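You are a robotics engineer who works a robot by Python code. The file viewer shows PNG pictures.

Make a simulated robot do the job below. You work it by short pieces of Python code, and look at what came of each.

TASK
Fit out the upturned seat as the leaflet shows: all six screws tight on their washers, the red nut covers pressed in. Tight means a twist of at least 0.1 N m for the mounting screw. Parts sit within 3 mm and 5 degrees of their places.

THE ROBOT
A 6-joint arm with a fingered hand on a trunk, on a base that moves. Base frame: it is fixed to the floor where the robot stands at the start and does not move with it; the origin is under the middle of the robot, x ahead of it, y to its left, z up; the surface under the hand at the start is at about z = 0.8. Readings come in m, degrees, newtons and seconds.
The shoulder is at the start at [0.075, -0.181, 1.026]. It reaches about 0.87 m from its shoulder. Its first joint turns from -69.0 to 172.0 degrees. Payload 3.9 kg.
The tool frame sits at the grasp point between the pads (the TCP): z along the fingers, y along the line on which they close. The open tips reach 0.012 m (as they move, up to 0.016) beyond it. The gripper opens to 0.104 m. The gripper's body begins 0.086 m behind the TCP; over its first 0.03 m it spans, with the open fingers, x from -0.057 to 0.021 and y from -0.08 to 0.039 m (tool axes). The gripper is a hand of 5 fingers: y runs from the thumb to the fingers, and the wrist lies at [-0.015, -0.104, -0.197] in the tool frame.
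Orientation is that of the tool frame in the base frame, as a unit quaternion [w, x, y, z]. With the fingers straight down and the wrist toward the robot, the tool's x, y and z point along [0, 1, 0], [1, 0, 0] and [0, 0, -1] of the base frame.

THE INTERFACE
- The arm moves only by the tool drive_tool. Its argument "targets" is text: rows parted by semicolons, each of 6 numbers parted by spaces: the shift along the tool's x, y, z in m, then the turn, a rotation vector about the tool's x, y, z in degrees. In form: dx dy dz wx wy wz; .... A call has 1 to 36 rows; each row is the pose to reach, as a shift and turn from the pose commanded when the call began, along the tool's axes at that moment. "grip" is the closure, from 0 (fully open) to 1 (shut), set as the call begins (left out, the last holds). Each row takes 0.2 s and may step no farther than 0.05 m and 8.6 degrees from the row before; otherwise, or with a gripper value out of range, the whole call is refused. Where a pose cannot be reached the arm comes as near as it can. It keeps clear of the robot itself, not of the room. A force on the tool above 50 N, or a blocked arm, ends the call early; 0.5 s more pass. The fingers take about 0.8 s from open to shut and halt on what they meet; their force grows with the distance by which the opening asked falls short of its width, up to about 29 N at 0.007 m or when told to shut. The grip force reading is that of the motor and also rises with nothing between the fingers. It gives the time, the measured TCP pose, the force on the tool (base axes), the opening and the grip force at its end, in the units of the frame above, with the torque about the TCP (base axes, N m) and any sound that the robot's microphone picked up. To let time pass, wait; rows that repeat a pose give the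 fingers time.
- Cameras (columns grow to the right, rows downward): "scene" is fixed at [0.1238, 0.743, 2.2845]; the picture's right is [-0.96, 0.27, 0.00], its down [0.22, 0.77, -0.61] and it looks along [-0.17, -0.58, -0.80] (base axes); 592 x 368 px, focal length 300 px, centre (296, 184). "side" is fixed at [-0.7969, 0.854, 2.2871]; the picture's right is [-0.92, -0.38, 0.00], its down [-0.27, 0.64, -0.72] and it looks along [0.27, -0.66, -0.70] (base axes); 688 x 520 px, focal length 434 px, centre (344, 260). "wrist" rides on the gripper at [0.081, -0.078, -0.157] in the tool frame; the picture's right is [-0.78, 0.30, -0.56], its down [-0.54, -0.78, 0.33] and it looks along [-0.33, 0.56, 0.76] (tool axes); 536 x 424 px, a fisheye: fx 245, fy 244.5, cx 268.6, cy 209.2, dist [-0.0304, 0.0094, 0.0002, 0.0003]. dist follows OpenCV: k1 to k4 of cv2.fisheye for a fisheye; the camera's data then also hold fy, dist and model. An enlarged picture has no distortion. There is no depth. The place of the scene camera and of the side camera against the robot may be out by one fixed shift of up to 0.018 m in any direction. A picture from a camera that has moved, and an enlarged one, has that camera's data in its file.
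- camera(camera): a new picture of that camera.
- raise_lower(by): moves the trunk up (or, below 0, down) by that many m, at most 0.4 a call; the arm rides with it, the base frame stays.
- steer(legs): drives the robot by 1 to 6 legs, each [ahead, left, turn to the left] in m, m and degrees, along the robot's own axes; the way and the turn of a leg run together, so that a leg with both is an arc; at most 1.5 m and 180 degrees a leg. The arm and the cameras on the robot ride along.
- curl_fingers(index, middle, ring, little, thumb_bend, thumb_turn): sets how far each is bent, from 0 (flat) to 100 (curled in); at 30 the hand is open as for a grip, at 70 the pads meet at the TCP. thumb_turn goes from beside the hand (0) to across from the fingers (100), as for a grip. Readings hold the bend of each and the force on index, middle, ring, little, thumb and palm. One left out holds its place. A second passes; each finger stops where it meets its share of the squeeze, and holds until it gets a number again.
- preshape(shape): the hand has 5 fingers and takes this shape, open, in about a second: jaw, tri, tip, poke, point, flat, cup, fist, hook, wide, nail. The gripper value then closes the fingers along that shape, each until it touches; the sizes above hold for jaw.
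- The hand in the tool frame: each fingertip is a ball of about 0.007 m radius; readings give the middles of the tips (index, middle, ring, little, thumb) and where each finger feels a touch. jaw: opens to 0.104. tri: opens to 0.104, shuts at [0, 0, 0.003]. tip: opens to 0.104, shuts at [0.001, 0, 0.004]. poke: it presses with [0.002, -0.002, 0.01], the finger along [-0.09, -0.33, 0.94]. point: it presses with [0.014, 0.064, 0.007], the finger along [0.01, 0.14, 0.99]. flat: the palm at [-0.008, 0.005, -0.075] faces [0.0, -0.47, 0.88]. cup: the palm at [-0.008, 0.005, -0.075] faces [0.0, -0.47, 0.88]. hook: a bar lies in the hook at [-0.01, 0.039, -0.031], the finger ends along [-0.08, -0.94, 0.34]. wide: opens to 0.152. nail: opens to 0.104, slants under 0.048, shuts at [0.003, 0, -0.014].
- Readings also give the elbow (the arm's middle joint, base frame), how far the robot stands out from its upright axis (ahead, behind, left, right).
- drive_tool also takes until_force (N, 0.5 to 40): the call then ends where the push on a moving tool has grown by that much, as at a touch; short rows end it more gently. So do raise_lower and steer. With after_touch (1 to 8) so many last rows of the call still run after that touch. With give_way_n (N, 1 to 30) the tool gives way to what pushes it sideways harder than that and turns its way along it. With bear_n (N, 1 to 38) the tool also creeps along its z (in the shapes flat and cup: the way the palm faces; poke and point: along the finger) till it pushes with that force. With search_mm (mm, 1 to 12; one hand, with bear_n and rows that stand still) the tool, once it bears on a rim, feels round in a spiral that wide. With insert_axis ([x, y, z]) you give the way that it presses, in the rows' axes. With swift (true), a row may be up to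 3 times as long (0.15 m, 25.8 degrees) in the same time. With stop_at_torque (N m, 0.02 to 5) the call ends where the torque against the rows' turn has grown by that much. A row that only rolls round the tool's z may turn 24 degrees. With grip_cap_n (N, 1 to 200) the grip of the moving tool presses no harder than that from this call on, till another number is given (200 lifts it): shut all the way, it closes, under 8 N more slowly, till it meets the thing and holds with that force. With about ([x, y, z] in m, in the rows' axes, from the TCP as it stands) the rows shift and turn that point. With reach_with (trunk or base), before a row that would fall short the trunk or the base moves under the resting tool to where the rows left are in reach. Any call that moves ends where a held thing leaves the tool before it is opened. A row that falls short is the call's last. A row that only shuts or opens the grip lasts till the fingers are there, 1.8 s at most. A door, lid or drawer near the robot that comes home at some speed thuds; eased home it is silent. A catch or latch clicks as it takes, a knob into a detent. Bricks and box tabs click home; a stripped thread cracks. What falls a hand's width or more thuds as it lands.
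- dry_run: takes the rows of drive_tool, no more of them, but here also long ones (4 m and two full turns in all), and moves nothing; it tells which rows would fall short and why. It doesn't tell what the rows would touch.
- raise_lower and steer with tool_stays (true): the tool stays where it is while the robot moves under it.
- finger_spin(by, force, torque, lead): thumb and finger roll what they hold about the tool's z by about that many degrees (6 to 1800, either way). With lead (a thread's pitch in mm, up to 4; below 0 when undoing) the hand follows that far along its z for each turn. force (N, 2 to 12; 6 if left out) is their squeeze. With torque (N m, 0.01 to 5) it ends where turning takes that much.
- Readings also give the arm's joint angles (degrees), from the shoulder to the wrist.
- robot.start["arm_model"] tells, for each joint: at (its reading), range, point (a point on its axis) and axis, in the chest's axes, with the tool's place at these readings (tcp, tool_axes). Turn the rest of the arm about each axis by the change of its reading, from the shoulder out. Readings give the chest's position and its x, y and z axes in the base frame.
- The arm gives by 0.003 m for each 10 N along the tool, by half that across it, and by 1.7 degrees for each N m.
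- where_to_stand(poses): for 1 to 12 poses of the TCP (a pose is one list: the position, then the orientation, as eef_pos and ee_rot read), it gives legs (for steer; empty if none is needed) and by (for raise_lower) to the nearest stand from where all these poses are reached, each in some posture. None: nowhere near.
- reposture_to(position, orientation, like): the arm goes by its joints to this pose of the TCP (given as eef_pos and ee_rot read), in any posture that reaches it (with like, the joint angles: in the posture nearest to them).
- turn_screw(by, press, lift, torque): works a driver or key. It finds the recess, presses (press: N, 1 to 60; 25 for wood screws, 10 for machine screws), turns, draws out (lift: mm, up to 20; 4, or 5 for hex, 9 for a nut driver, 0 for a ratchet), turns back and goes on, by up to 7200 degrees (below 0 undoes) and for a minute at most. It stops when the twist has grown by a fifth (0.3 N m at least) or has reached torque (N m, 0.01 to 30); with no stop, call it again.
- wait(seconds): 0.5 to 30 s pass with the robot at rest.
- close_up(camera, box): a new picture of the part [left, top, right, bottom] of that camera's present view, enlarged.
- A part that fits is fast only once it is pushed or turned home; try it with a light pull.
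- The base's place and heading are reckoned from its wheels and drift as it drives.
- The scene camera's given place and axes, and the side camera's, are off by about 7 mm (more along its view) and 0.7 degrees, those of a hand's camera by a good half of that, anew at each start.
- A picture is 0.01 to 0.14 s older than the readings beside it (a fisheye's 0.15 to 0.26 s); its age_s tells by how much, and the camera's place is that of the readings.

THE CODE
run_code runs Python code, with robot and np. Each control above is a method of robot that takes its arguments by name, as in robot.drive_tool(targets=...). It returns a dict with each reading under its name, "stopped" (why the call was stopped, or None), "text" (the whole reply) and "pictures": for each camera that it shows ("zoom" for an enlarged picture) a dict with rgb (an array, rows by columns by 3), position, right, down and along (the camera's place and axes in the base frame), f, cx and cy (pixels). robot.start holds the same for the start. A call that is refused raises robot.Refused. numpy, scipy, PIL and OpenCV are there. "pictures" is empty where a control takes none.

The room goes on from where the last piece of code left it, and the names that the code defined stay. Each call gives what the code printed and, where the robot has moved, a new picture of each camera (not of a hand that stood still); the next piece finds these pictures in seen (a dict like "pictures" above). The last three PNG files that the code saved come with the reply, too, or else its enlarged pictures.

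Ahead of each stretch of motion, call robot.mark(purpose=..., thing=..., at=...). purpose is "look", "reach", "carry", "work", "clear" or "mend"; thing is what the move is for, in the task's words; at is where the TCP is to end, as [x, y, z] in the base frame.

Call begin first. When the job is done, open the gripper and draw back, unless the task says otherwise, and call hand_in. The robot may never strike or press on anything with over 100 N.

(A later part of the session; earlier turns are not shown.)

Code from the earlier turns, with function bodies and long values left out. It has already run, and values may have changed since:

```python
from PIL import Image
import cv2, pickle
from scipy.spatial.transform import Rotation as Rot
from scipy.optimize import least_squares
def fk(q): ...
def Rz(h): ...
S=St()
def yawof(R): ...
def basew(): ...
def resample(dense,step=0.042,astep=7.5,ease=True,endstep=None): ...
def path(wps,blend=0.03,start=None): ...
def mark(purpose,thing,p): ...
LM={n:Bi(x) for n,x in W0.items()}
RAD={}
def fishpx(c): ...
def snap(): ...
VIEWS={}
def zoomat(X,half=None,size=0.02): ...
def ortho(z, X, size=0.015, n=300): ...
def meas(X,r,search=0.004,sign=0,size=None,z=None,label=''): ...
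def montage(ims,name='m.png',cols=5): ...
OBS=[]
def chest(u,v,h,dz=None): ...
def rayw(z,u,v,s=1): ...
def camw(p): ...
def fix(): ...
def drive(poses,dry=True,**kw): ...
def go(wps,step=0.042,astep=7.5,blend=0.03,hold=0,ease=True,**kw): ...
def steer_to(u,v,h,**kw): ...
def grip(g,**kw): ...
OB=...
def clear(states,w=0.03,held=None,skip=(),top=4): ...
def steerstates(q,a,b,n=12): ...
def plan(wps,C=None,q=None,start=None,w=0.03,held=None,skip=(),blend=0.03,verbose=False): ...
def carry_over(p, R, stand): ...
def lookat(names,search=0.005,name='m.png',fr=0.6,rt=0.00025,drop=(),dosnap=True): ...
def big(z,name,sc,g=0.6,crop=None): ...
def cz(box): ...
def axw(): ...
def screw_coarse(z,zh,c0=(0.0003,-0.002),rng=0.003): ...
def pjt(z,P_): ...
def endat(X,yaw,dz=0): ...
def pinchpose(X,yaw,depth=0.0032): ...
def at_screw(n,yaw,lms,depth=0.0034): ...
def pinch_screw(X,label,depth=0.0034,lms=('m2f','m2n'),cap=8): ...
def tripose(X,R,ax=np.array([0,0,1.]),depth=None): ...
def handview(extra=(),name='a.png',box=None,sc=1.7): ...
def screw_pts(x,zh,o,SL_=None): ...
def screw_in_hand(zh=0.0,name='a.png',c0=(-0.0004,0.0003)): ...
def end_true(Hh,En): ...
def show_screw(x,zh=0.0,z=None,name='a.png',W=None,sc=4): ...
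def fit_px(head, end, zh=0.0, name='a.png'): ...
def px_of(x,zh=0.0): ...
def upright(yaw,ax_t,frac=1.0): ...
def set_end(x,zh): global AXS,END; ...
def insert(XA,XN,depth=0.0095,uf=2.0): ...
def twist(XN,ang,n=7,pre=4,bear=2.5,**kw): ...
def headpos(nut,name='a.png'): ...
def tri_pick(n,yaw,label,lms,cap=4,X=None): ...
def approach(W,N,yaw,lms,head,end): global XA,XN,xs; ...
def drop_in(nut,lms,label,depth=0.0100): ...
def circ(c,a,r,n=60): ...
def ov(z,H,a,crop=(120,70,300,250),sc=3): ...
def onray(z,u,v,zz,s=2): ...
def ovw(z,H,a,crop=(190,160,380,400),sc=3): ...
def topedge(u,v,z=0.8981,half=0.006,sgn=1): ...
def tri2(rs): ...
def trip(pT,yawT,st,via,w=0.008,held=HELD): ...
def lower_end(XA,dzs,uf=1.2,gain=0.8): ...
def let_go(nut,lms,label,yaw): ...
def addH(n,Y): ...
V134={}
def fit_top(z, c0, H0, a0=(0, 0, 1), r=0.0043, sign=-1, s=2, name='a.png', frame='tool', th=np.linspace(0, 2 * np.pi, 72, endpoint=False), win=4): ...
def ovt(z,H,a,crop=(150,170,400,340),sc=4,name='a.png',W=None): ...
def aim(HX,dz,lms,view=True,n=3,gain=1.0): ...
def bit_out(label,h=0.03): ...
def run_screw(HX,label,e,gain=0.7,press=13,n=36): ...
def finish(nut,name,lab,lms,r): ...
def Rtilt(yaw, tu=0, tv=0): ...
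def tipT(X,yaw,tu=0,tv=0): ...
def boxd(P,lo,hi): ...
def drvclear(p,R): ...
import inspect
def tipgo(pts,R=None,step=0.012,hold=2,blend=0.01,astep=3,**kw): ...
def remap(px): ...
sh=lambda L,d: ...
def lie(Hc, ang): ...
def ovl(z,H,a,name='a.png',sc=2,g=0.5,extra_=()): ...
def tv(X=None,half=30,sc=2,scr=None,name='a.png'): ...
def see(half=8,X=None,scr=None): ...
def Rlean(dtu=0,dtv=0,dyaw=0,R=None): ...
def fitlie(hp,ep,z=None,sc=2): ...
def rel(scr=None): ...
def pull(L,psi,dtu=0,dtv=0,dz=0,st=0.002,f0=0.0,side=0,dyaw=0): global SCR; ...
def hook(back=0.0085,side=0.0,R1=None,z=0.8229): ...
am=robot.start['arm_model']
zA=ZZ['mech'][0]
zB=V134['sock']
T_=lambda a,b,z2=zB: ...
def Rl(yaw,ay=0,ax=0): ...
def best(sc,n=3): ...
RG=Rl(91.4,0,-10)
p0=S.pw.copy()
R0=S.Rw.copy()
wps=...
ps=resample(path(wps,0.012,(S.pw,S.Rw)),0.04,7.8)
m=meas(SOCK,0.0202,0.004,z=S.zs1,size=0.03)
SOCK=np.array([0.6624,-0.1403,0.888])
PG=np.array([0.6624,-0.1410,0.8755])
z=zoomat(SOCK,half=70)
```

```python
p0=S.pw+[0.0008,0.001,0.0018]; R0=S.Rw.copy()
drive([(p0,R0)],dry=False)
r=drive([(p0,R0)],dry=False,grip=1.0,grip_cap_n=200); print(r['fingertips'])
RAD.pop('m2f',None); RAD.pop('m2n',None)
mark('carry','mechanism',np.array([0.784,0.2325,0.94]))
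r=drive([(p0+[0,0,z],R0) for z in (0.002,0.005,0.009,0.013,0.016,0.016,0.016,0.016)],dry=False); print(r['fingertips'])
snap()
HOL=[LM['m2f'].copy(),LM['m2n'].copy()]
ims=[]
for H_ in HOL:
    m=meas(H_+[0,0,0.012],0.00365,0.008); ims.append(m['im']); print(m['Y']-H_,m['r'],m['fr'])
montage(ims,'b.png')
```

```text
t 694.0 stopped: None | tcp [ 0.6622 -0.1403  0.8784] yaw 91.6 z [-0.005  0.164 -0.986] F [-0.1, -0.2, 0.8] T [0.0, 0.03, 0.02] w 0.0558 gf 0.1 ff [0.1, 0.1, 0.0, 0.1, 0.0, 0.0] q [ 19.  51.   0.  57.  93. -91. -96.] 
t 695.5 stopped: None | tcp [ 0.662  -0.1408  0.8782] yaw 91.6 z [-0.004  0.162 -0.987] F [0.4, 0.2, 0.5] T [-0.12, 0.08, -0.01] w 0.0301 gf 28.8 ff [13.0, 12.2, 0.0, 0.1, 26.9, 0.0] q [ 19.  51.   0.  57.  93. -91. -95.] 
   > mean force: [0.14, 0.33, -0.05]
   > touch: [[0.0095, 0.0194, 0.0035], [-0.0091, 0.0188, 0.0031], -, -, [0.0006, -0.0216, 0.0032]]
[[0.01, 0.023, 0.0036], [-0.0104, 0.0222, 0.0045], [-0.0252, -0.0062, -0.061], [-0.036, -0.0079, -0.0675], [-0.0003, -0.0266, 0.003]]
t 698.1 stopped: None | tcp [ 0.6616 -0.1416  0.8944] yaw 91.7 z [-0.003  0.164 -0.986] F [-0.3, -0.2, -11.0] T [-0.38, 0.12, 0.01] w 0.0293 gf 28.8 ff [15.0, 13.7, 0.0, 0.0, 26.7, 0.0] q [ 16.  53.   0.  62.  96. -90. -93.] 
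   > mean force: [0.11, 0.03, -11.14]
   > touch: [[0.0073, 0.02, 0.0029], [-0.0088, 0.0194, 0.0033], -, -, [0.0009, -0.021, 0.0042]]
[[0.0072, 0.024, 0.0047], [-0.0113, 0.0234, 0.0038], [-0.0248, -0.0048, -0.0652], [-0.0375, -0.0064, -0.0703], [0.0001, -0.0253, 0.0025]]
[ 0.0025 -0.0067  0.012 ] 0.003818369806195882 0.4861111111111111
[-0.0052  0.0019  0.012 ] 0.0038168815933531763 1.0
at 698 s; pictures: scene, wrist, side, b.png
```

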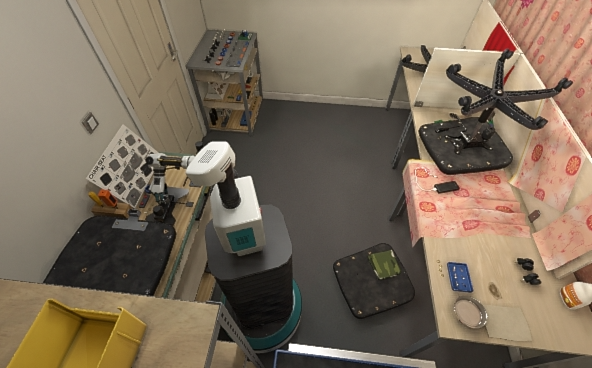

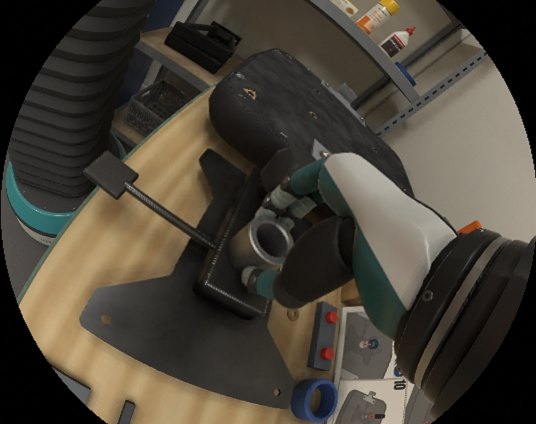

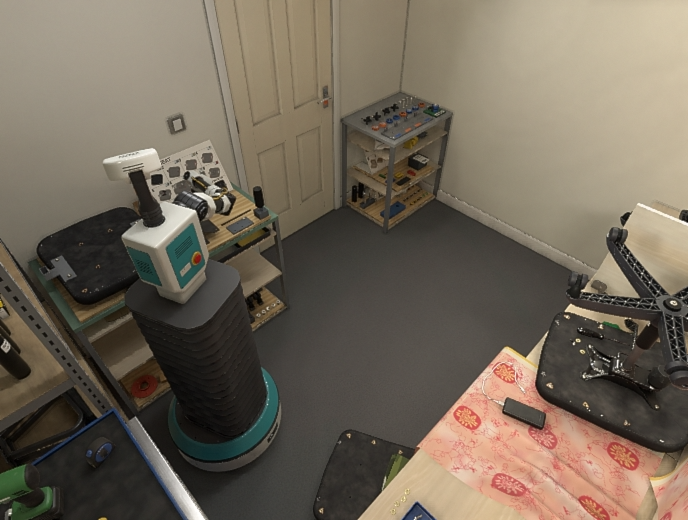

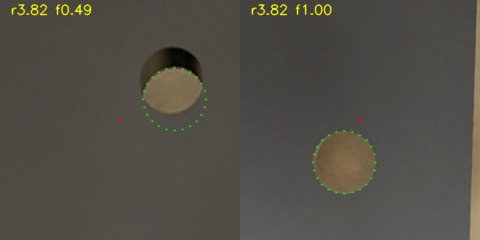

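```python
# mechanism frame: origin between the holes on the plate's top, x to the knob, y to the lever
M0=(HOL[0]+HOL[1])/2; M0[2]=0.8315; ey=HOL[1]-HOL[0]; ey[2]=0; print(np.linalg.norm(ey),HOL); ey/=np.linalg.norm(ey); ex=np.cross(ey,[0,0,1.]); RM0=np.c_[ex,ey,[0,0,1.]]; print(ex,ey,RM0.T@(SOCK-M0))
n=1200; size=0.15; Xc=np.array([0.66,-0.135,0.8315]); im=ortho(V134['mech'],Xc,size,n); k=2*size/n
px2m=lambda x,y:RM0.T@(np.array([0.64-(y-499.5)*0.0003,-0.135-(x-499.5)*0.0003,0.8315])-M0)
for q in [(103,150),(190,146),(308,268),(647,259),(735,168),(114,716),(207,716),(316,589),(657,581),(800,720),(896,718)]: print(q,px2m(*q).round(4))
```

```text
0.15011826541011142 [array([ 0.7401, -0.2368,  0.831 ]), array([ 0.5901, -0.2404,  0.8311])]
[-0.024   0.9997  0.    ] [-0.9997 -0.024   0.    ] [0.0984 0.0003 0.0565]
(103, 150) [ 0.2206 -0.0851  0.    ]
(190, 146) [ 0.1945 -0.0856  0.    ]
(308, 268) [ 0.16   -0.0482  0.    ]
(647, 259) [ 0.0582 -0.0485  0.    ]
(735, 168) [ 0.0312 -0.0751  0.    ]
(114, 716) [0.2214 0.0848 0.    ]
(207, 716) [0.1935 0.0854 0.    ]
(316, 589) [0.1599 0.0481 0.    ]
(657, 581) [0.0575 0.0482 0.    ]
(800, 720) [0.0157 0.0909 0.    ]
(896, 718) [-0.0131  0.091   0.    ]
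at 698 s; pictures: none, as the robot has not moved
```

```python
OUT=np.array([(0.222,0.0852),(0.193,0.0852),(0.160,0.048),(0.058,0.048),(0.015,0.091),(-0.0135,0.091),(-0.0135,-0.091),(0.015,-0.091),(0.058,-0.048),(0.160,-0.048),(0.193,-0.0852),(0.222,-0.0852)])
MH=[np.array([0,-0.075,0.]),np.array([0,0.075,0.])]; MS=np.array([0.0984,0.0,0.0565]); PINS=[np.array([0.208,-0.07,-0.003]),np.array([0.208,0.07,-0.003])]
def edgepts(segs=(0,1,2,3,4,5,6,7,11)):
    P_,N_=[],[]
    for i in segs:
        a,b=OUT[i],OUT[(i+1)%12]; L=np.linalg.norm(b-a); t=(b-a)/L; n_=np.array([t[1],-t[0]])
        for s in np.arange(0.006,L-0.0059,0.004):
            q=a+t*s
            if i==11 and q[1]<0.06: continue
            if i==7 and s>0.035: continue
            P_.append(np.r_[q,0]); N_.append(np.r_[n_,0])
    return np.array(P_),np.array(N_)
EP,EN=edgepts()
def mechfit(M,RM,name='a.png',its=(10,5,3,2),pic=None,holes=True,show=True):
    pic=pic or S.pic; o,Rc=camw(pic); f=cv2.GaussianBlur(np.sqrt(pic['rgb'].astype('f4')),(0,0),0.7); gx_=cv2.Sobel(f,cv2.CV_32F,1,0); gy_=cv2.Sobel(f,cv2.CV_32F,0,1)
    pr=lambda P_,M_,R_:fishpx((np.atleast_2d(P_)@R_.T+M_-o)@Rc); hs=[]; ims=[]
    for j,sr in enumerate(its):
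        cm=RM.T@(o-M); P_=EP.copy(); P_[((cm-EP)*EN).sum(1)>0,2]=-0.003
        a=pr(P_,M,RM); tg=pr(P_+np.cross(EN,[0,0,1.])*0.001,M,RM)-a; nn=np.c_[tg[:,1],-tg[:,0]]; nn/=np.linalg.norm(nn,axis=1)[:,None]
        ds=np.arange(-sr,sr+.01,0.1); Q=(a[None]+ds[:,None,None]*nn[None]).astype('f4')
        G=np.linalg.norm(cv2.remap(gx_,Q[...,0],Q[...,1],cv2.INTER_CUBIC)*nn[None,:,0,None]+cv2.remap(gy_,Q[...,0],Q[...,1],cv2.INTER_CUBIC)*nn[None,:,1,None],axis=2)
        kk=G.argmax(0); ok_=(kk>0)&(kk<len(ds)-1)&(G.max(0)>0.3*np.median(G.max(0)))&(a[:,1]<420); E_=a+ds[kk][:,None]*nn
        if holes and j==len(its)-1:
            for h_ in MH:
                m=meas(M+RM@h_,0.00365,0.001); ims.append(m['im'])
                if m['fr']>0.6: hs.append((h_,fishpx((m['Y']-o)@Rc)[0]))
        def res(x):
            R_=Rot.from_rotvec(x[3:]).as_matrix()@RM; M_=M+x[:3]
            return np.r_[((pr(P_,M_,R_)-E_)*nn).sum(1)[ok_]/0.3,np.concatenate([(pr(h_,M_,R_)[0]-q)/0.08 for h_,q in hs]) if hs else [],x[:3]/0.01,x[3:]/0.1]
        s=least_squares(res,np.zeros(6),loss='cauchy',f_scale=1.5 if j else 5,x_scale=[1e-3]*3+[1e-2]*3); RM=Rot.from_rotvec(s.x[3:]).as_matrix()@RM; M=M+s.x[:3]
    v=cv2.resize(np.clip(255*(pic['rgb']/255.)**0.55,0,255).astype('uint8')[110:424,50:370],None,fx=3,fy=3,interpolation=cv2.INTER_CUBIC)
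    dr=lambda P3,c:[cv2.circle(v,tuple(int(round(t)) for t in (q-[50,110]+.5)*3-.5),1,c,-1) for q in pr(P3,M,RM)]
    dr(P_,(0,255,0)); dr(circ(MS,np.array([0,0,1.]),0.0205,40),(255,0,0)); [dr(circ(h_,np.array([0,0,1.]),0.00365,12),(255,255,0)) for h_ in MH]
    if name: Image.fromarray(v).save(name)
    if ims: montage(ims,'b.png')
    nz=(np.abs(s.fun[:ok_.sum()])<2).sum()
    if show: print('M',M.round(4),'heading %.2f pitch(knob down) %.2f roll(lever down) %.2f'%(np.degrees(np.arctan2(RM[1,0],RM[0,0])),-np.degrees(np.arcsin(RM[2,0])),-np.degrees(np.arcsin(RM[2,1]))),'inl %d/%d holes %d'%(nz,len(EP),len(hs)),'socket in tool',(S.Rw.T@(M+RM@MS-S.pw)*1000).round(1))
    return M,RM
print('check at rest:'); mechfit(M0,RM0,name='c.png',pic=VIEWS[213],holes=False,its=(3,2))
lookat(['CR','MR_near'],dosnap=False)
Rg=RM0@Rot.from_rotvec([0,np.radians(4),0]).as_matrix(); Mg=SOCK+[0,0,0.015]-Rg@MS
MM,RMM=mechfit(Mg,Rg); print([ (MM+RMM@p).round(4) for p in PINS])
```

```text
check at rest:
M [ 0.6645 -0.2396  0.8367] heading 91.40 pitch(knob down) 2.19 roll(lever down) -2.01 inl 107/117 holes 0 socket in tool [-1.6  1.1  4.7]
CR [-2.   2.3] r3.57 f0.88 | MR_near [-1.   3.5] r3.52 f0.60 | 
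used ['CR'] | cmd [ 0.6624 -0.1411  0.8938]
dc [0.04 6.72 2.38 4.27 6.77 2.39] sd [0.43 0.35 0.78 0.9  0.76 1.14] rms mm 0.06 tips [1.7 0.5 1.2] T [ 0.5 -3.8  0.   0.  -0.  14.1]
 view 214 dv [ 1.   -0.18 -0.46 -1.2  -0.96 -2.14] rms 0.01 1
tool [ 0.6633 -0.1422  0.8941] yaw 91.48 z [-0.0032  0.1664 -0.9861] vs reading mm [ 1.6 -0.6 -0.3]
M [ 0.6607 -0.2428  0.8568] heading 88.11 pitch(knob down) 4.78 roll(lever down) 0.17 inl 113/117 holes 2 socket in tool [ -0.7   3.9 -10.3]
[array([ 0.7375, -0.0382,  0.8367]), array([ 0.5976, -0.0336,  0.8363])]
at 698 s; pictures: m.png, a.png, b.png
```

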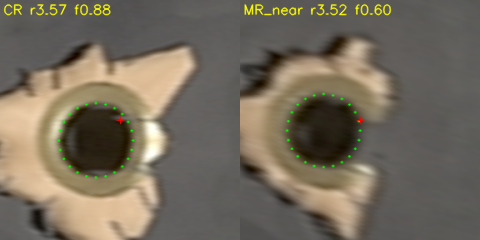

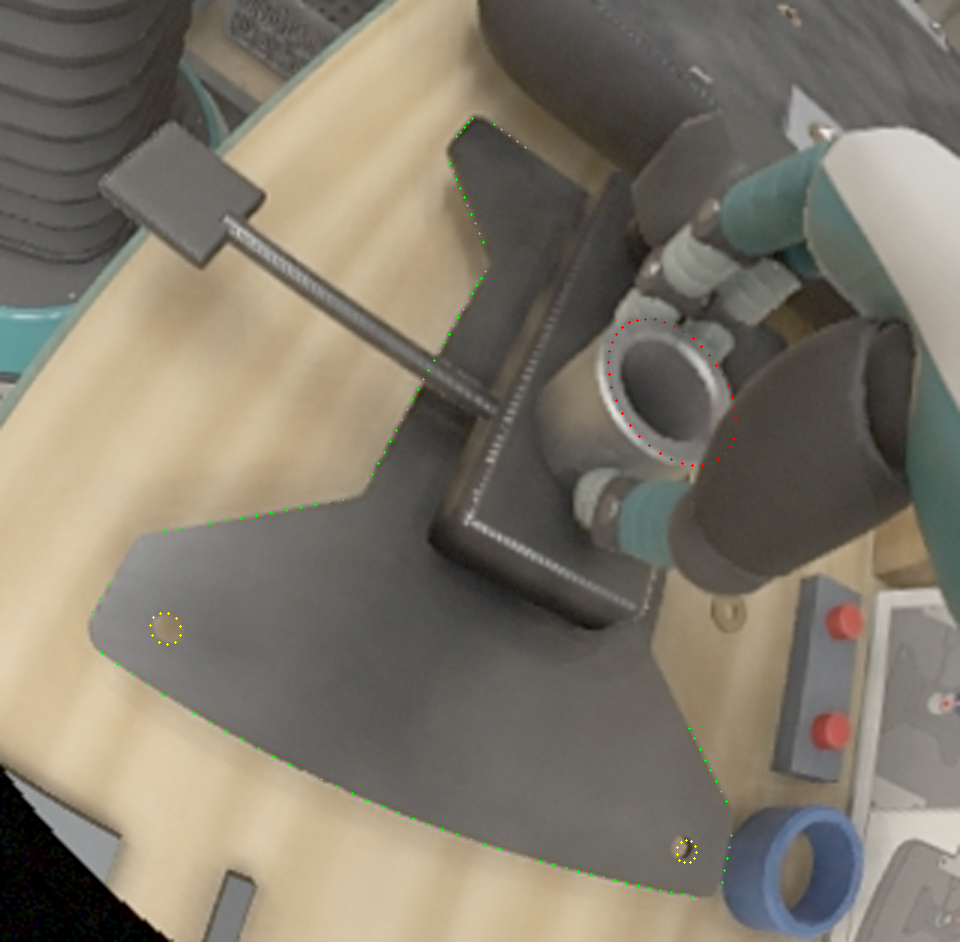

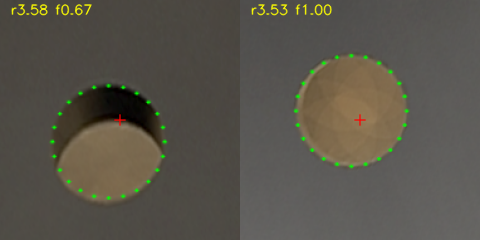

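```python
def edge_obs(pic,P_,T_,M,RM,sr):
    o,Rc=camw(pic); f=cv2.GaussianBlur(np.sqrt(pic['rgb'].astype('f4')),(0,0),0.7); gx_=cv2.Sobel(f,cv2.CV_32F,1,0); gy_=cv2.Sobel(f,cv2.CV_32F,0,1)
    pr=lambda Q:fishpx((Q@RM.T+M-o)@Rc); a=pr(P_); tg=pr(P_+T_*0.001)-a; nn=np.c_[tg[:,1],-tg[:,0]]; nn/=np.linalg.norm(nn,axis=1)[:,None]
    ds=np.arange(-sr,sr+.01,0.1); Q=(a[None]+ds[:,None,None]*nn[None]).astype('f4')
    G=np.linalg.norm(cv2.remap(gx_,Q[...,0],Q[...,1],cv2.INTER_CUBIC)*nn[None,:,0,None]+cv2.remap(gy_,Q[...,0],Q[...,1],cv2.INTER_CUBIC)*nn[None,:,1,None],axis=2)
    kk=G.argmax(0); ok_=(kk>0)&(kk<len(ds)-1)&(G.max(0)>0.3*np.median(G.max(0)))&(a[:,1]<420); return a,nn,ds[kk],ok_,pr
M0=(HOL[0]+HOL[1])/2; M0[2]=0.8312
segid=[]; 
for i in (0,1,2,3,4,5,6,7,11): segid+=[i]*len(edgepts((i,))[0])
segid=np.array(segid); cm=RM0.T@(camw(VIEWS[213])[0]-M0); EPc=EP.copy(); EPc[((cm-EP)*EN).sum(1)>0,2]=-0.003; ET=np.cross(EN,[0,0,1.])
a,nn,d,ok_,pr=edge_obs(VIEWS[213],EPc,ET,M0,RM0,3); g=((pr(EPc+EN*0.001)-a)*nn).sum(1); off=d/g
for i in np.unique(segid):
    k=(segid==i); kk=k&ok_; s_=(EP[:,:2]*ET[:,:2]).sum(1)
    sl=least_squares(lambda x:x[0]+x[1]*(s_[kk]-s_[kk].mean())*20-off[kk],[0,0],loss='cauchy',f_scale=0.15).x
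    EPc[k]+=EN[k]*((sl[0]+sl[1]*(s_[k]-s_[kk].mean())*20)*0.001)[:,None]; print(i,sl.round(2),np.std(off[kk]).round(2))
# socket's inner lip, the arc that faces the camera, as seen at rest
th=np.radians(np.arange(70,215,8.)); SN=np.c_[np.cos(th),np.sin(th),0*th]; SP=MS+SN*0.0155; STg=np.cross(SN,[0,0,1.])
a,nn,d,ok_,pr=edge_obs(VIEWS[213],SP,STg,M0,RM0,3); g=((pr(SP+SN*0.001)-a)*nn).sum(1); print((d/g).round(2),ok_.sum()); SP=SP+SN*(d/g*0.001)[:,None]
AP=np.r_[EPc,SP[ok_]]; AT=np.r_[ET,STg[ok_]]
def mechfit(M,RM,name='a.png',its=(8,4,2.5,1.5),pic=None,holes=True,show=True):
    pic=pic or S.pic; o,Rc=camw(pic); hs=[]; ims=[]; pr=lambda P_,M_,R_:fishpx((np.atleast_2d(P_)@R_.T+M_-o)@Rc)
    for j,sr in enumerate(its):
        a,nn,d,ok_,_=edge_obs(pic,AP,AT,M,RM,sr); E_=a+d[:,None]*nn
        if sr>3: ok_[len(EP):]=False
        if holes and j==len(its)-1:
            for h_ in MH:
                m=meas(M+RM@h_,0.00362,0.001); ims.append(m['im'])
                if m['fr']>0.7: hs.append((h_,fishpx((m['Y']-o)@Rc)[0]))
        def res(x):
            R_=Rot.from_rotvec(x[3:]).as_matrix()@RM; M_=M+x[:3]
            return np.r_[((pr(AP,M_,R_)-E_)*nn).sum(1)[ok_]/0.25,np.concatenate([(pr(h_,M_,R_)[0]-q)/0.1 for h_,q in hs]) if hs else [],x[:3]/0.01,x[3:]/0.1]
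        s=least_squares(res,np.zeros(6),loss='cauchy',f_scale=1.5 if j else 5,x_scale=[1e-3]*3+[1e-2]*3); RM=Rot.from_rotvec(s.x[3:]).as_matrix()@RM; M=M+s.x[:3]
    v=cv2.resize(np.clip(255*(pic['rgb']/255.)**0.55,0,255).astype('uint8')[110:424,50:370],None,fx=3,fy=3,interpolation=cv2.INTER_CUBIC)
    dr=lambda P3,c:[cv2.circle(v,tuple(int(round(t)) for t in (q-[50,110]+.5)*3-.5),1,c,-1) for q in pr(P3,M,RM)]
    dr(AP,(0,255,0)); dr(circ(MS,np.array([0,0,1.]),0.0205,40),(255,0,0)); [dr(circ(h_,np.array([0,0,1.]),0.00365,12),(255,255,0)) for h_ in MH]
    if name: Image.fromarray(v).save(name)
    if ims: montage(ims,'b.png')
    nz=(np.abs(s.fun[:ok_.sum()])<2).sum()
    if show: print('M',M.round(4),'heading %.2f pitch(knob down) %.2f roll(lever down) %.2f'%(np.degrees(np.arctan2(RM[1,0],RM[0,0])),-np.degrees(np.arcsin(RM[2,0])),-np.degrees(np.arcsin(RM[2,1]))),'inl %d/%d holes %d'%(nz,len(AP),len(hs)),'socket in tool',(S.Rw.T@(M+RM@MS-S.pw)*1000).round(1))
    return M,RM
mechfit(M0,RM0,name=None,pic=VIEWS[213],holes=False,its=(3,2))
MM,RMM=mechfit(Mg,Rg); print([ (MM+RMM@p).round(4) for p in PINS])
```

```text
0 [ 1.2  -0.77] 0.17
1 [ 0.97 -0.63] 0.57
2 [0.18 0.14] 0.21
3 [ 0.75 -0.56] 0.18
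4 [1.33 0.1 ] 0.03
5 [ 1.25 -0.02] 0.07
6 [0.21 0.33] 0.06
7 [0.12 0.81] 0.17
11 [-1.71  0.11] 0.08
[-0.15 -0.69 -1.18 -1.15 -1.11 -1.32 -1.64 -1.68 -1.7   2.29  2.29 -1.79 -1.85 -1.8  -1.83 -1.85 -1.94 -2.03 -1.97] 19
M [ 0.6651 -0.2386  0.8312] heading 91.38 pitch(knob down) 0.01 roll(lever down) -0.01 inl 130/136 holes 0 socket in tool [0.6 0.9 6.6]
M [ 0.6612 -0.2419  0.8523] heading 88.05 pitch(knob down) 3.00 roll(lever down) 2.00 inl 126/136 holes 2 socket in tool [ 0.6  3.1 -9. ]
[array([ 0.7383, -0.0367,  0.8408]), array([ 0.5985, -0.0322,  0.836 ])]
at 698 s; pictures: a.png, b.png
```

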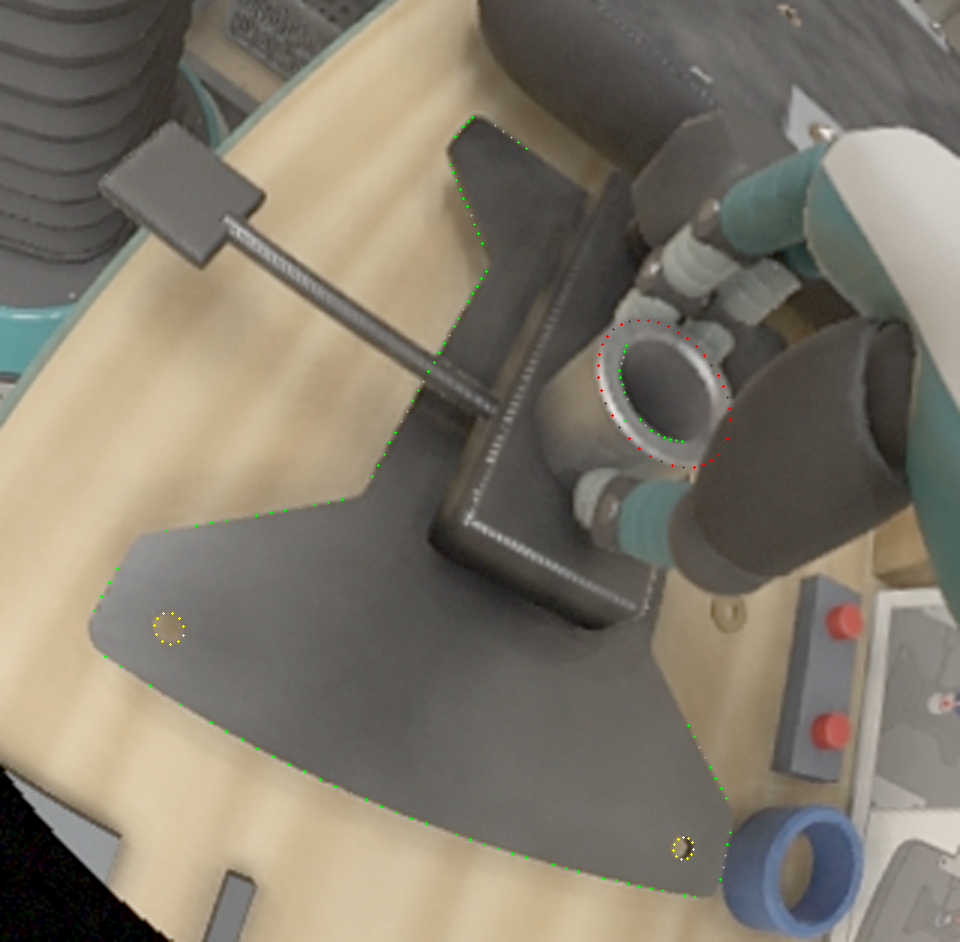

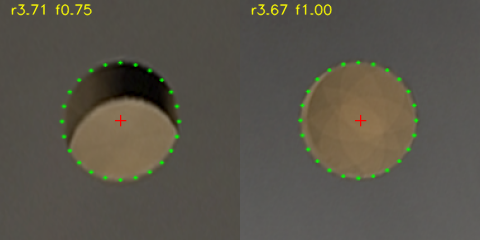

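```python
def inhand():
    global Mt,RMt
    Mt=S.Rw.T@(MM-S.pw); RMt=S.Rw.T@RMM
inhand()
def mpose(Mw,heading,pitch=0,roll=0):
    Rm=Rz(heading)@Rot.from_rotvec(np.radians([-roll,pitch,0])).as_matrix(); R=Rm@RMt.T; return np.array(Mw)-R@Mt,R
def spose(Sxy,zplate,heading,pitch=0,roll=0):
    p,R=mpose([0,0,0],heading,pitch,roll); Rm=R@RMt; return p+np.r_[Sxy,zplate]-Rm@[0.0984,0,0],R
def heldM(): return [(tuple(Mt+RMt@np.array(q)),r_) for q,r_ in [((x,y,-0.002),0.003) for x,y in OUT]+[((0.222,y,-0.002),0.003) for y in(-0.05,-0.02,0.02,0.05)]+[((0.208,y,-0.010),0.004) for y in(-0.07,0.07)]+[((0.09,0.16,0.018),0.018)]]
OB_old=dict(OB); [OB.pop(k,None) for k in('knob','sock','mbox')]
stM=(0.10,0.172,42)
pa,Ra=spose([0.70,0.20],0.968,28); pc,Rc_=carry_over(pa,Ra,stM); print(pc,yawof(Rc_))
wps=[spose([0.648,-0.155],0.868,88,1.5,1),spose([0.646,-0.157],0.93,88),spose([0.655,-0.14],0.968,78),(pc,Rc_)]
print(plan(wps,w=0.021,held=heldM(),blend=0.015)); print(clear(steerstates(S.planq,basew(),stM),0.021,heldM()))
w2=[spose([0.77,0.23],0.955,3),spose([0.7844,0.2325],0.915,-0.1)]
print(plan(w2,C=chest(*stM),q=S.planq,start=(pa,Ra),w=0.021,held=heldM()))
```

```text
[ 0.6932 -0.0078  1.015 ] 10.975063571236737
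n 15 margin 0 err 1.5288 elbow_z 1.32 maxdq 134 det -0..0 q [ 170.  -14.    0.  139.  -20. -115. -103.]
    tubeR 0.006(held@0), seat 0.021(held@0), table 0.026(held@0), driver 0.050(held@11)
shelf1 0.103(arm6@11), seat 0.433(arm2@0), table 0.479(arm2@0), tubeL 0.576(arm2@0)
n 6 margin 0 err 1.5324 elbow_z 1.32 maxdq 74 det -0..0 q [ 170.  -10.    0.  141.  -22. -115. -105.]
    seat 0.007(held@5), tubeL 0.064(held@5), table 0.087(held@5), shelf1 0.089(arm6@4)
at 698 s; pictures: none, as the robot has not moved
```

```python
MEP,MET=AP.copy(),AT.copy(); AP=np.array(am['point'],float)
src=inspect.getsource(mechfit).replace('AP','MEP').replace('AT','MET'); exec(src)
x,R_,_,_=fk(S.q); print('fk check mm',(S.Cp+S.CR@x-S.p)*1000)
print(plan(wps,w=0.021,held=heldM(),blend=0.015)); print(clear(steerstates(S.planq,basew(),stM),0.021,heldM()))
print(plan(w2,C=chest(*stM),q=S.planq,start=(pa,Ra),w=0.021,held=heldM()))
```

```text
fk check mm [-1.0024  2.8932  3.3507]
n 15 margin 0 err 0.3043 elbow_z 1.16 maxdq 35 det -21..-0 q [-48. 140.   0. 117. 164.  37. -33.]
    tubeR 0.006(held@0), seat 0.021(held@0), table 0.026(held@0), driver 0.050(held@11)
driver 0.032(held@0), tubeR 0.064(held@0), seat 0.068(held@3), block 0.107(held@0)
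n 6 margin 0 err 0.1943 elbow_z 1.42 maxdq 6 det -17..-9 q [-66. 147.   0.  92. 164.  38. -18.]
    seat 0.007(held@5), tubeL 0.064(held@5), table 0.087(held@5), wall 0.124(held@5)
at 698 s; pictures: none, as the robot has not moved
```

```python
w1=[spose([0.648,-0.155],0.868,88,1.5,1),spose([0.646,-0.157],0.93,88),spose([0.665,-0.12],0.968,85)]
print(plan(w1,w=0.021,held=heldM(),blend=0.015)); q1=S.planq.copy()
for st in [(0.10,0.172,42),(0.07,0.17,42),(0.121,0.173,38),(0.06,0.165,46)]:
    ss=steerstates(q1,basew(),st); print(st,clear(ss,0.021,heldM())); pe,Re=ss[-1][0],ss[-1][1]; print('   after',pe.round(3),round(yawof(Re)))
    w2=[spose([0.745,0.17],0.968,60),spose([0.775,0.228],0.962,6),spose([0.7844,0.2325],0.925,-0.1)]
    print('   ',plan(w2,C=chest(*st),q=q1,start=(pe,Re),w=0.021,held=heldM()))
```

```text
n 6 margin 24 err 0.0001 elbow_z 1.15 maxdq 7 det -21..-17 q [ 12.  66.   0.  77. 113. -87. -76.]
    tubeR 0.004(held@0), seat 0.020(held@0), table 0.023(held@0), ring 0.049(held@0)
(0.1, 0.172, 42) tubeR 0.029(held@1), seat 0.061(held@3), driver 0.062(held@10), block 0.086(held@10)
   after [0.709 0.078 1.016] 108
    n 16 margin 32 err 0.0002 elbow_z 1.04 maxdq 14 det -30..-8 q [ 19.  16.   0.  90. -14. -69.  40.]
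    seat 0.017(held@15), tubeR 0.036(held@2), tubeL 0.065(held@15), driver 0.067(held@0)
(0.07, 0.17, 42) tubeR 0.029(held@0), seat 0.061(held@3), driver 0.089(held@10), block 0.099(held@10)
   after [0.679 0.076 1.016] 108
    n 16 margin 32 err 0.0001 elbow_z 1.05 maxdq 12 det -31..-13 q [ 23.  17.   0.  83. -12. -66.  39.]
    seat 0.017(held@15), tubeR 0.035(held@1), tubeL 0.065(held@15), driver 0.092(held@0)
(0.121, 0.173, 38) tubeR 0.028(held@1), driver 0.051(held@11), seat 0.061(held@3), block 0.082(held@11)
   after [0.722 0.037 1.016] 104
    n 16 margin 32 err 0.0002 elbow_z 1.03 maxdq 13 det -31..-12 q [ 20.   9.   0.  91. -18. -69.  36.]
    seat 0.017(held@15), tubeR 0.035(held@3), driver 0.055(held@0), tubeL 0.065(held@15)
(0.06, 0.165, 46) tubeR 0.029(held@0), seat 0.061(held@1), driver 0.090(held@8), block 0.098(held@9)
   after [0.674 0.114 1.016] 112
    n 17 margin 32 err 0.0002 elbow_z 1.06 maxdq 14 det -30..-8 q [ 21.  23.   0.  84.  -9. -66.  44.]
    seat 0.017(held@16), tubeR 0.045(held@4), tubeL 0.065(held@16), table 0.097(held@16)
at 698 s; pictures: none, as the robot has not moved
```

```python
stM=(0.07,0.17,42)
w1=[spose([0.646,-0.156],0.866,88,1.5,1),spose([0.644,-0.158],0.945,88),spose([0.665,-0.12],0.968,85)]
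r=go(w1,step=0.022,blend=0.012,hold=1); print(r['fingertips'])
snap(); MM,RMM=mechfit(S.pw+S.Rw@Mt,S.Rw@RMt)
```

```text
t 700.5 stopped: None | tcp [ 0.6636 -0.1174  1.015 ] yaw 88.0 z [-0.024  0.218 -0.976] F [0.4, -0.2, -10.8] T [-0.42, 0.14, -0.01] w 0.0294 gf 29.6 ff [16.7, 13.7, 0.1, 0.0, 27.9, 0.0] q [ 10.  68.   0.  80. 115. -84. -75.] 
   > touch: [[0.007, 0.0203, 0.0029], [-0.0079, 0.0174, 0.0029], -, -, [0.0018, -0.0219, 0.0044]]
[[0.0072, 0.024, 0.0047], [-0.0093, 0.0222, 0.0042], [-0.0248, -0.0048, -0.0652], [-0.0375, -0.0064, -0.0703], [0.0018, -0.026, 0.0026]]
M [ 0.6488 -0.2174  0.9666] heading 82.54 pitch(knob down) -0.80 roll(lever down) 0.88 inl 92/136 holes 2 socket in tool [ 4.9  2.5 -9. ]
at 700 s; pictures: scene, wrist, side, a.png, b.png
```

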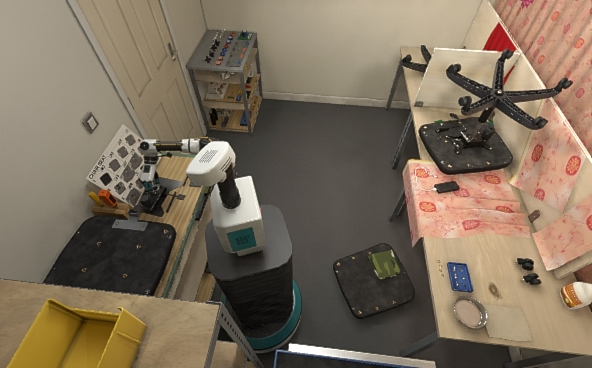

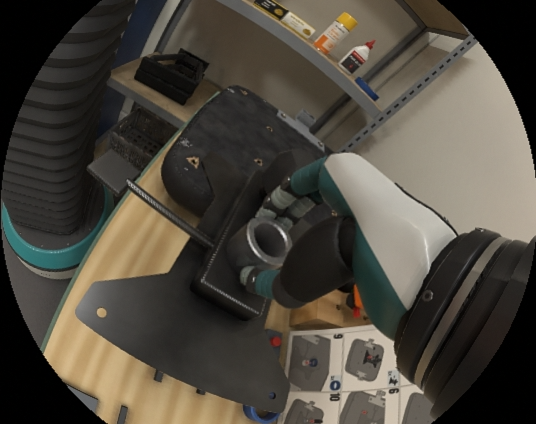

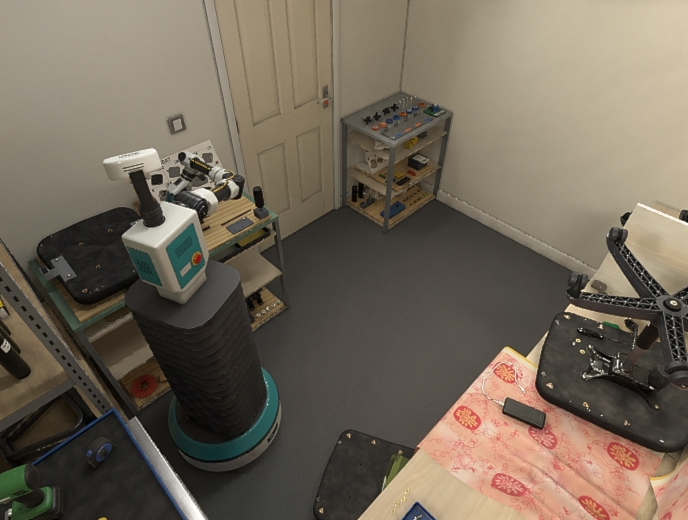

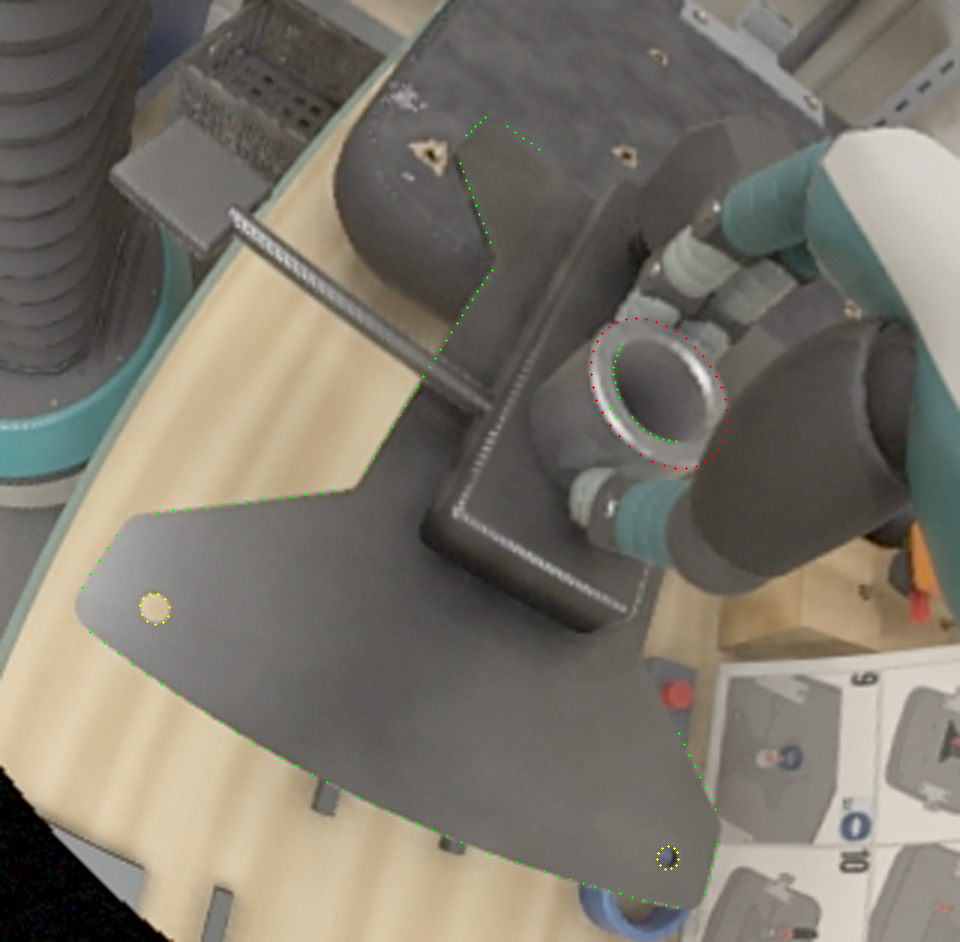

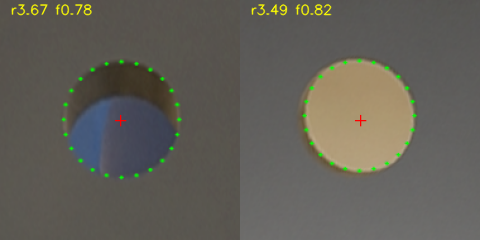

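```python
z=cz([215,180,325,300]); big(z,'a.png',2,0.55); S.zg=z
# socket axis at the height of the fingertips, from the rim
Sc=S.pw+S.Rw@np.array([0.002,0.003,-0.009]); m=meas(Sc,0.0143,0.004,z=z,size=0.025); print(S.Rw.T@(m['Y']-S.pw),m['r'],m['fr']); Image.fromarray(m['im']).resize((500,500)).save('b.png')
MM,RMM=mechfit(MM,RMM,name=None,its=(2,1.5))
```

```text
[ 0.0047  0.0025 -0.009 ] 0.014178609354663061 0.8194444444444444
M [ 0.6488 -0.2174  0.9666] heading 82.52 pitch(knob down) -0.78 roll(lever down) 0.91 inl 94/136 holes 2 socket in tool [ 4.9  2.5 -9. ]
at 700 s; pictures: a.png, b.png
```

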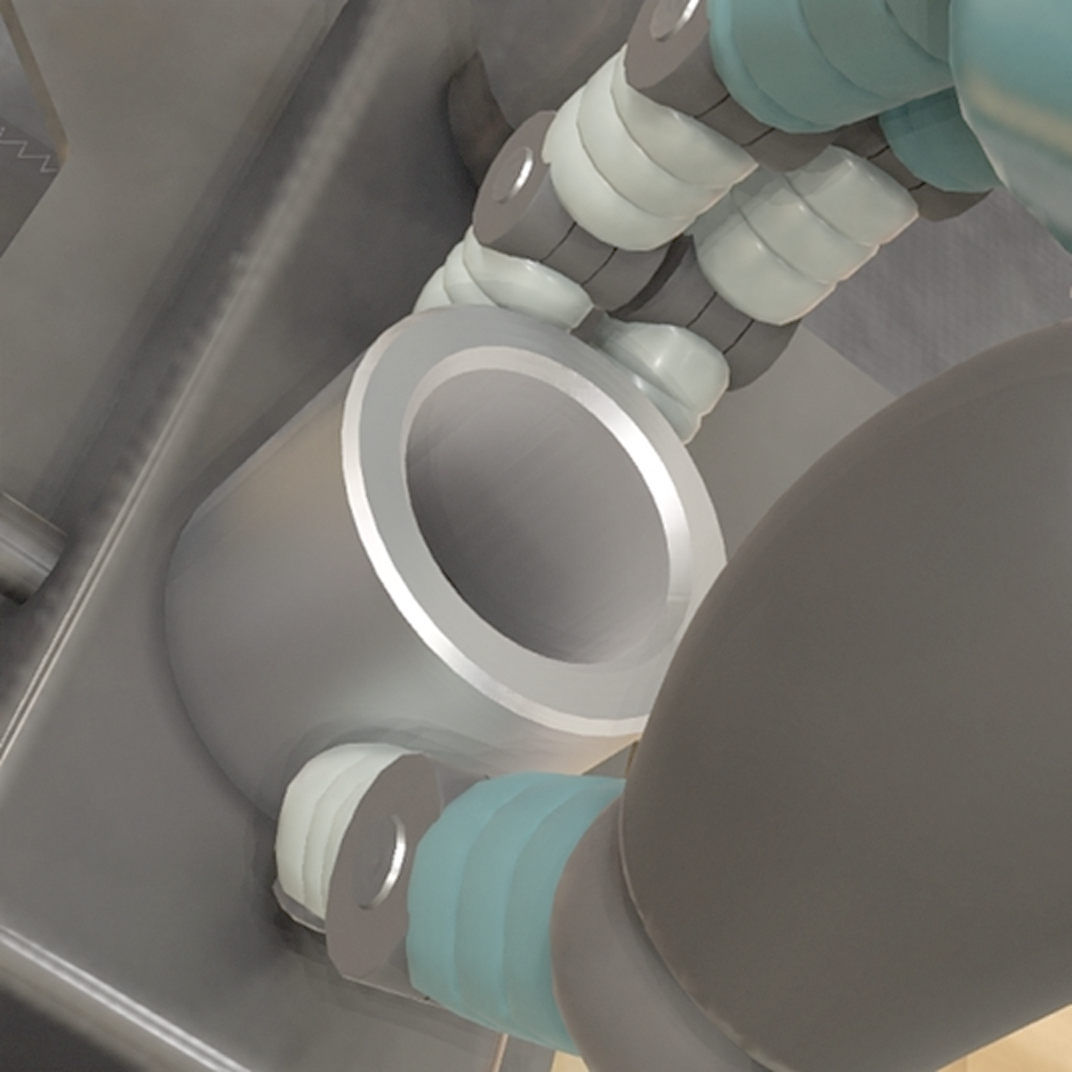

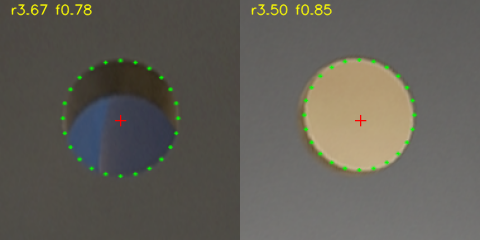

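```python
fix(); print('socket in tool',(S.Rw.T@(MM+RMM@MS-S.pw)*1000).round(1)); inhand()
r=steer_to(*stM); print(r['fingertips'])
snap(); fix(); MM,RMM=mechfit(S.pw+S.Rw@Mt,S.Rw@RMt)
```

```text
tool [ 0.663  -0.1199  1.0138] yaw 88.03 z [-0.0254  0.2192 -0.9754] vs reading mm [-0.6 -2.5 -1.2]
socket in tool [  2.7   1.7 -10.4]
t 701.8 stopped: None | tcp [0.6793 0.0812 1.0161] yaw 108.0 z [-0.097  0.197 -0.976] F [0.3, 1.7, -11.2] T [-0.43, 0.03, -0.04] w 0.0294 gf 29.0 ff [16.4, 15.1, 0.0, 0.1, 28.0, 0.0] q [ 10.  68.   0.  79. 115. -85. -75.] 
   > touch: [[0.0073, 0.0208, 0.0032], [-0.0079, 0.0186, 0.0038], -, -, [0.0012, -0.0223, 0.0038]]
base [ 0.0697  0.1682 42.1509]
[[0.0072, 0.024, 0.0047], [-0.0093, 0.0222, 0.0042], [-0.0248, -0.0048, -0.0652], [-0.0375, -0.0064, -0.0703], [0.0, -0.0263, 0.0032]]
tool [0.6779 0.0802 1.0139] yaw 108.06 z [-0.0995  0.1973 -0.9753] vs reading mm [-1.4 -1.  -2.2]
M [ 0.7014 -0.0155  0.9674] heading 103.85 pitch(knob down) 0.87 roll(lever down) 1.18 inl 108/136 holes 2 socket in tool [ 1.5  2.7 -8. ]
at 702 s; pictures: scene, wrist, side, a.png, b.png
```

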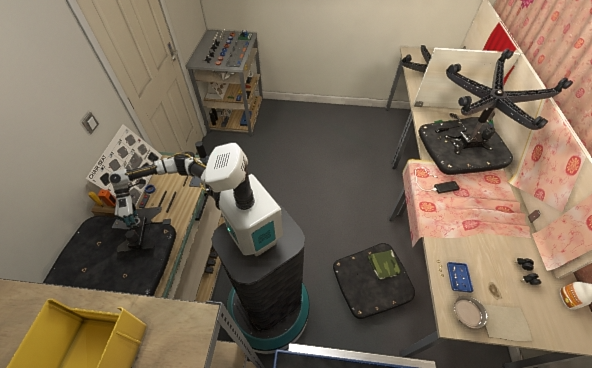

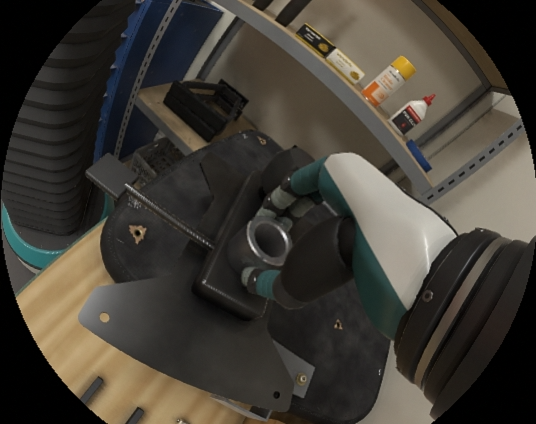

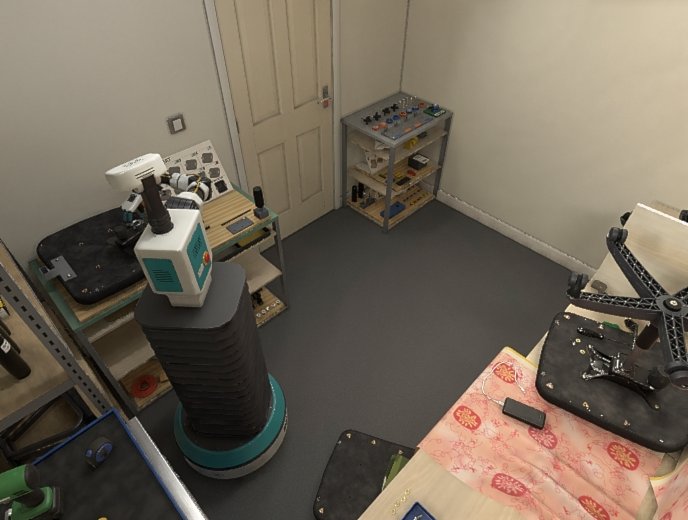

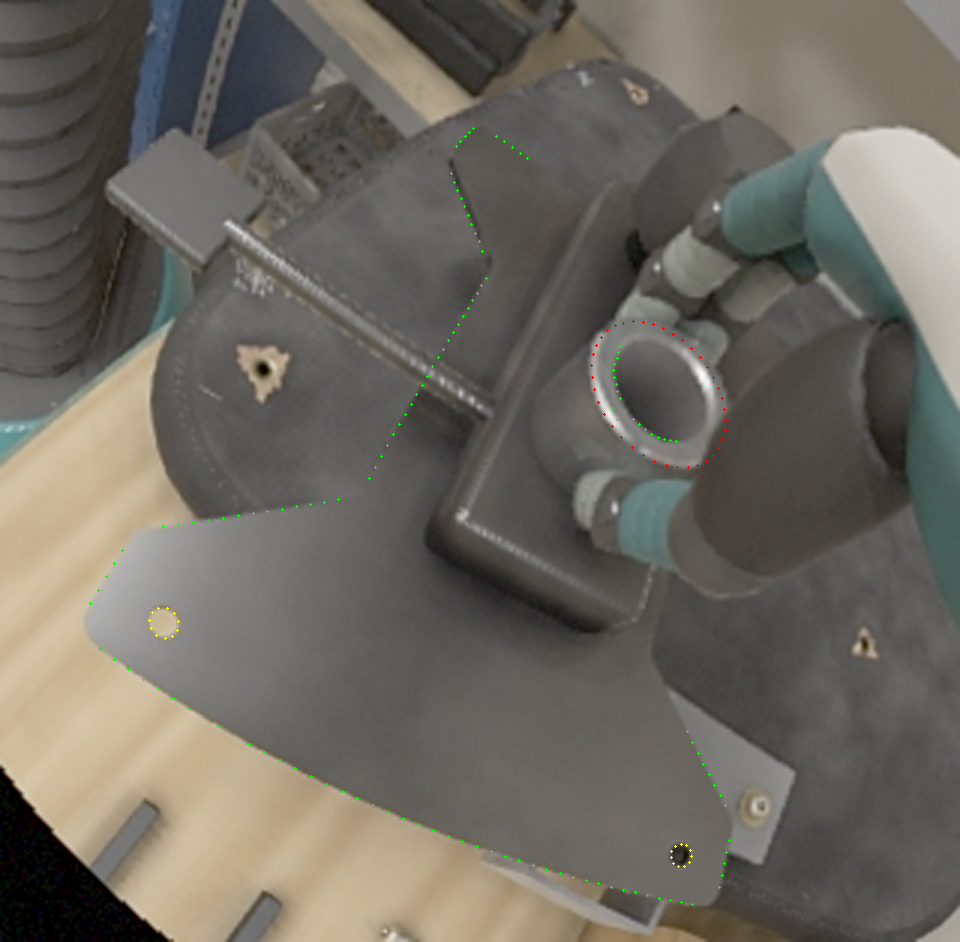

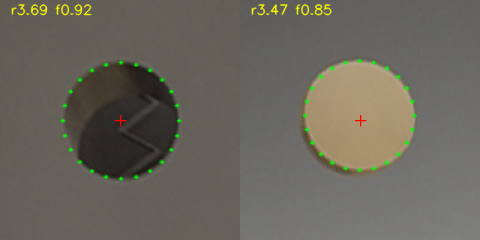

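```python
inhand(); lookat(['CR','MR_far','HRf2','CL'],search=0.008,dosnap=False)
w2=[spose([0.745,0.17],0.968,60),spose([0.775,0.228],0.960,6),spose([0.7844,0.2325],0.925,-0.1)]
print(plan(w2,w=0.021,held=heldM()))
r=go(w2,step=0.03,astep=6,blend=0.025,hold=2); print(r['fingertips'])
LMS=['HRn2','HRf2','HLn2','HLf2','CL','CR','ML_far']
lookat(LMS,search=0.006); MM,RMM=mechfit(S.pw+S.Rw@Mt,S.Rw@RMt)
```

```text
CR [-1.1  0.3] r3.67 f0.49 | MR_far [ 4.  -6.6] r3.50 f0.47 | HRf2 [ 4.6 -2.7] r4.72 f0.35 | CL [-2.2  5. ] r3.70 f0.36 | 
used [] | cmd [0.6779 0.0802 1.0139]
tool [0.6779 0.0802 1.0139] yaw 108.06 z [-0.0995  0.1973 -0.9753] vs reading mm [-1.4 -1.  -2.2]
n 16 margin 32 err 0.0002 elbow_z 1.05 maxdq 12 det -30..-13 q [ 21.  19.   0.  85. -10. -64.  40.]
    seat 0.017(held@15), tubeR 0.035(held@1), tubeL 0.065(held@15), driver 0.094(held@0)
t 707.3 stopped: None | tcp [0.7845 0.2332 0.9737] yaw 4.0 z [ 0.23   0.071 -0.971] F [-1.5, -0.5, -11.1] T [0.11, 0.37, -0.01] w 0.0291 gf 29.0 ff [16.0, 14.0, 0.0, 0.0, 27.7, 0.1] q [ 21.  19.   0.  86. -10. -65.  40.] 
   > mean force: [0.25, -0.08, -11.27]
   > touch: [[0.0067, 0.0209, 0.0031], [-0.0078, 0.0192, 0.0033], -, -, [0.0002, -0.0216, 0.0047]]
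[[0.0072, 0.024, 0.0047], [-0.0093, 0.0222, 0.0042], [-0.0248, -0.0048, -0.0652], [-0.0375, -0.0064, -0.0703], [0.0, -0.0263, 0.0032]]
HRn2 [ 1.6 -1.7] r4.33 f0.89 | HRf2 [ 0.2 -1.2] r4.31 f0.31 | HLn2 [ 2.5 -1.8] r4.45 f0.35 | HLf2 [ 3.9 -1. ] r4.32 f0.89 | ML_far [-5.8 -2.7] r3.40 f0.39 | 
used ['HRn2', 'HLf2'] | cmd [0.7838 0.2314 0.973 ]
dc [0.04 6.72 2.38 4.27 6.77 2.4 ] sd [0.43 0.35 0.78 0.89 0.76 1.14] rms mm 0.06 tips [1.7 0.5 1.2] T [-1.  -3.3 -0.  -0.  -0.  15.8]
 view 217 dv [-0.03  0.01 -0.02  0.05  0.06 -0.05] rms 0.00 2
tool [0.785  0.2357 0.9749] yaw 4.09 z [ 0.2307  0.0736 -0.9702] vs reading mm [2.3 0.8 1.2]
M [0.6866 0.2356 0.9268] heading 0.62 pitch(knob down) -0.52 roll(lever down) 0.89 inl 115/136 holes 2 socket in tool [ 2.4  1.8 -9. ]
at 707 s; pictures: scene, wrist, side, m.png, a.png, b.png
```

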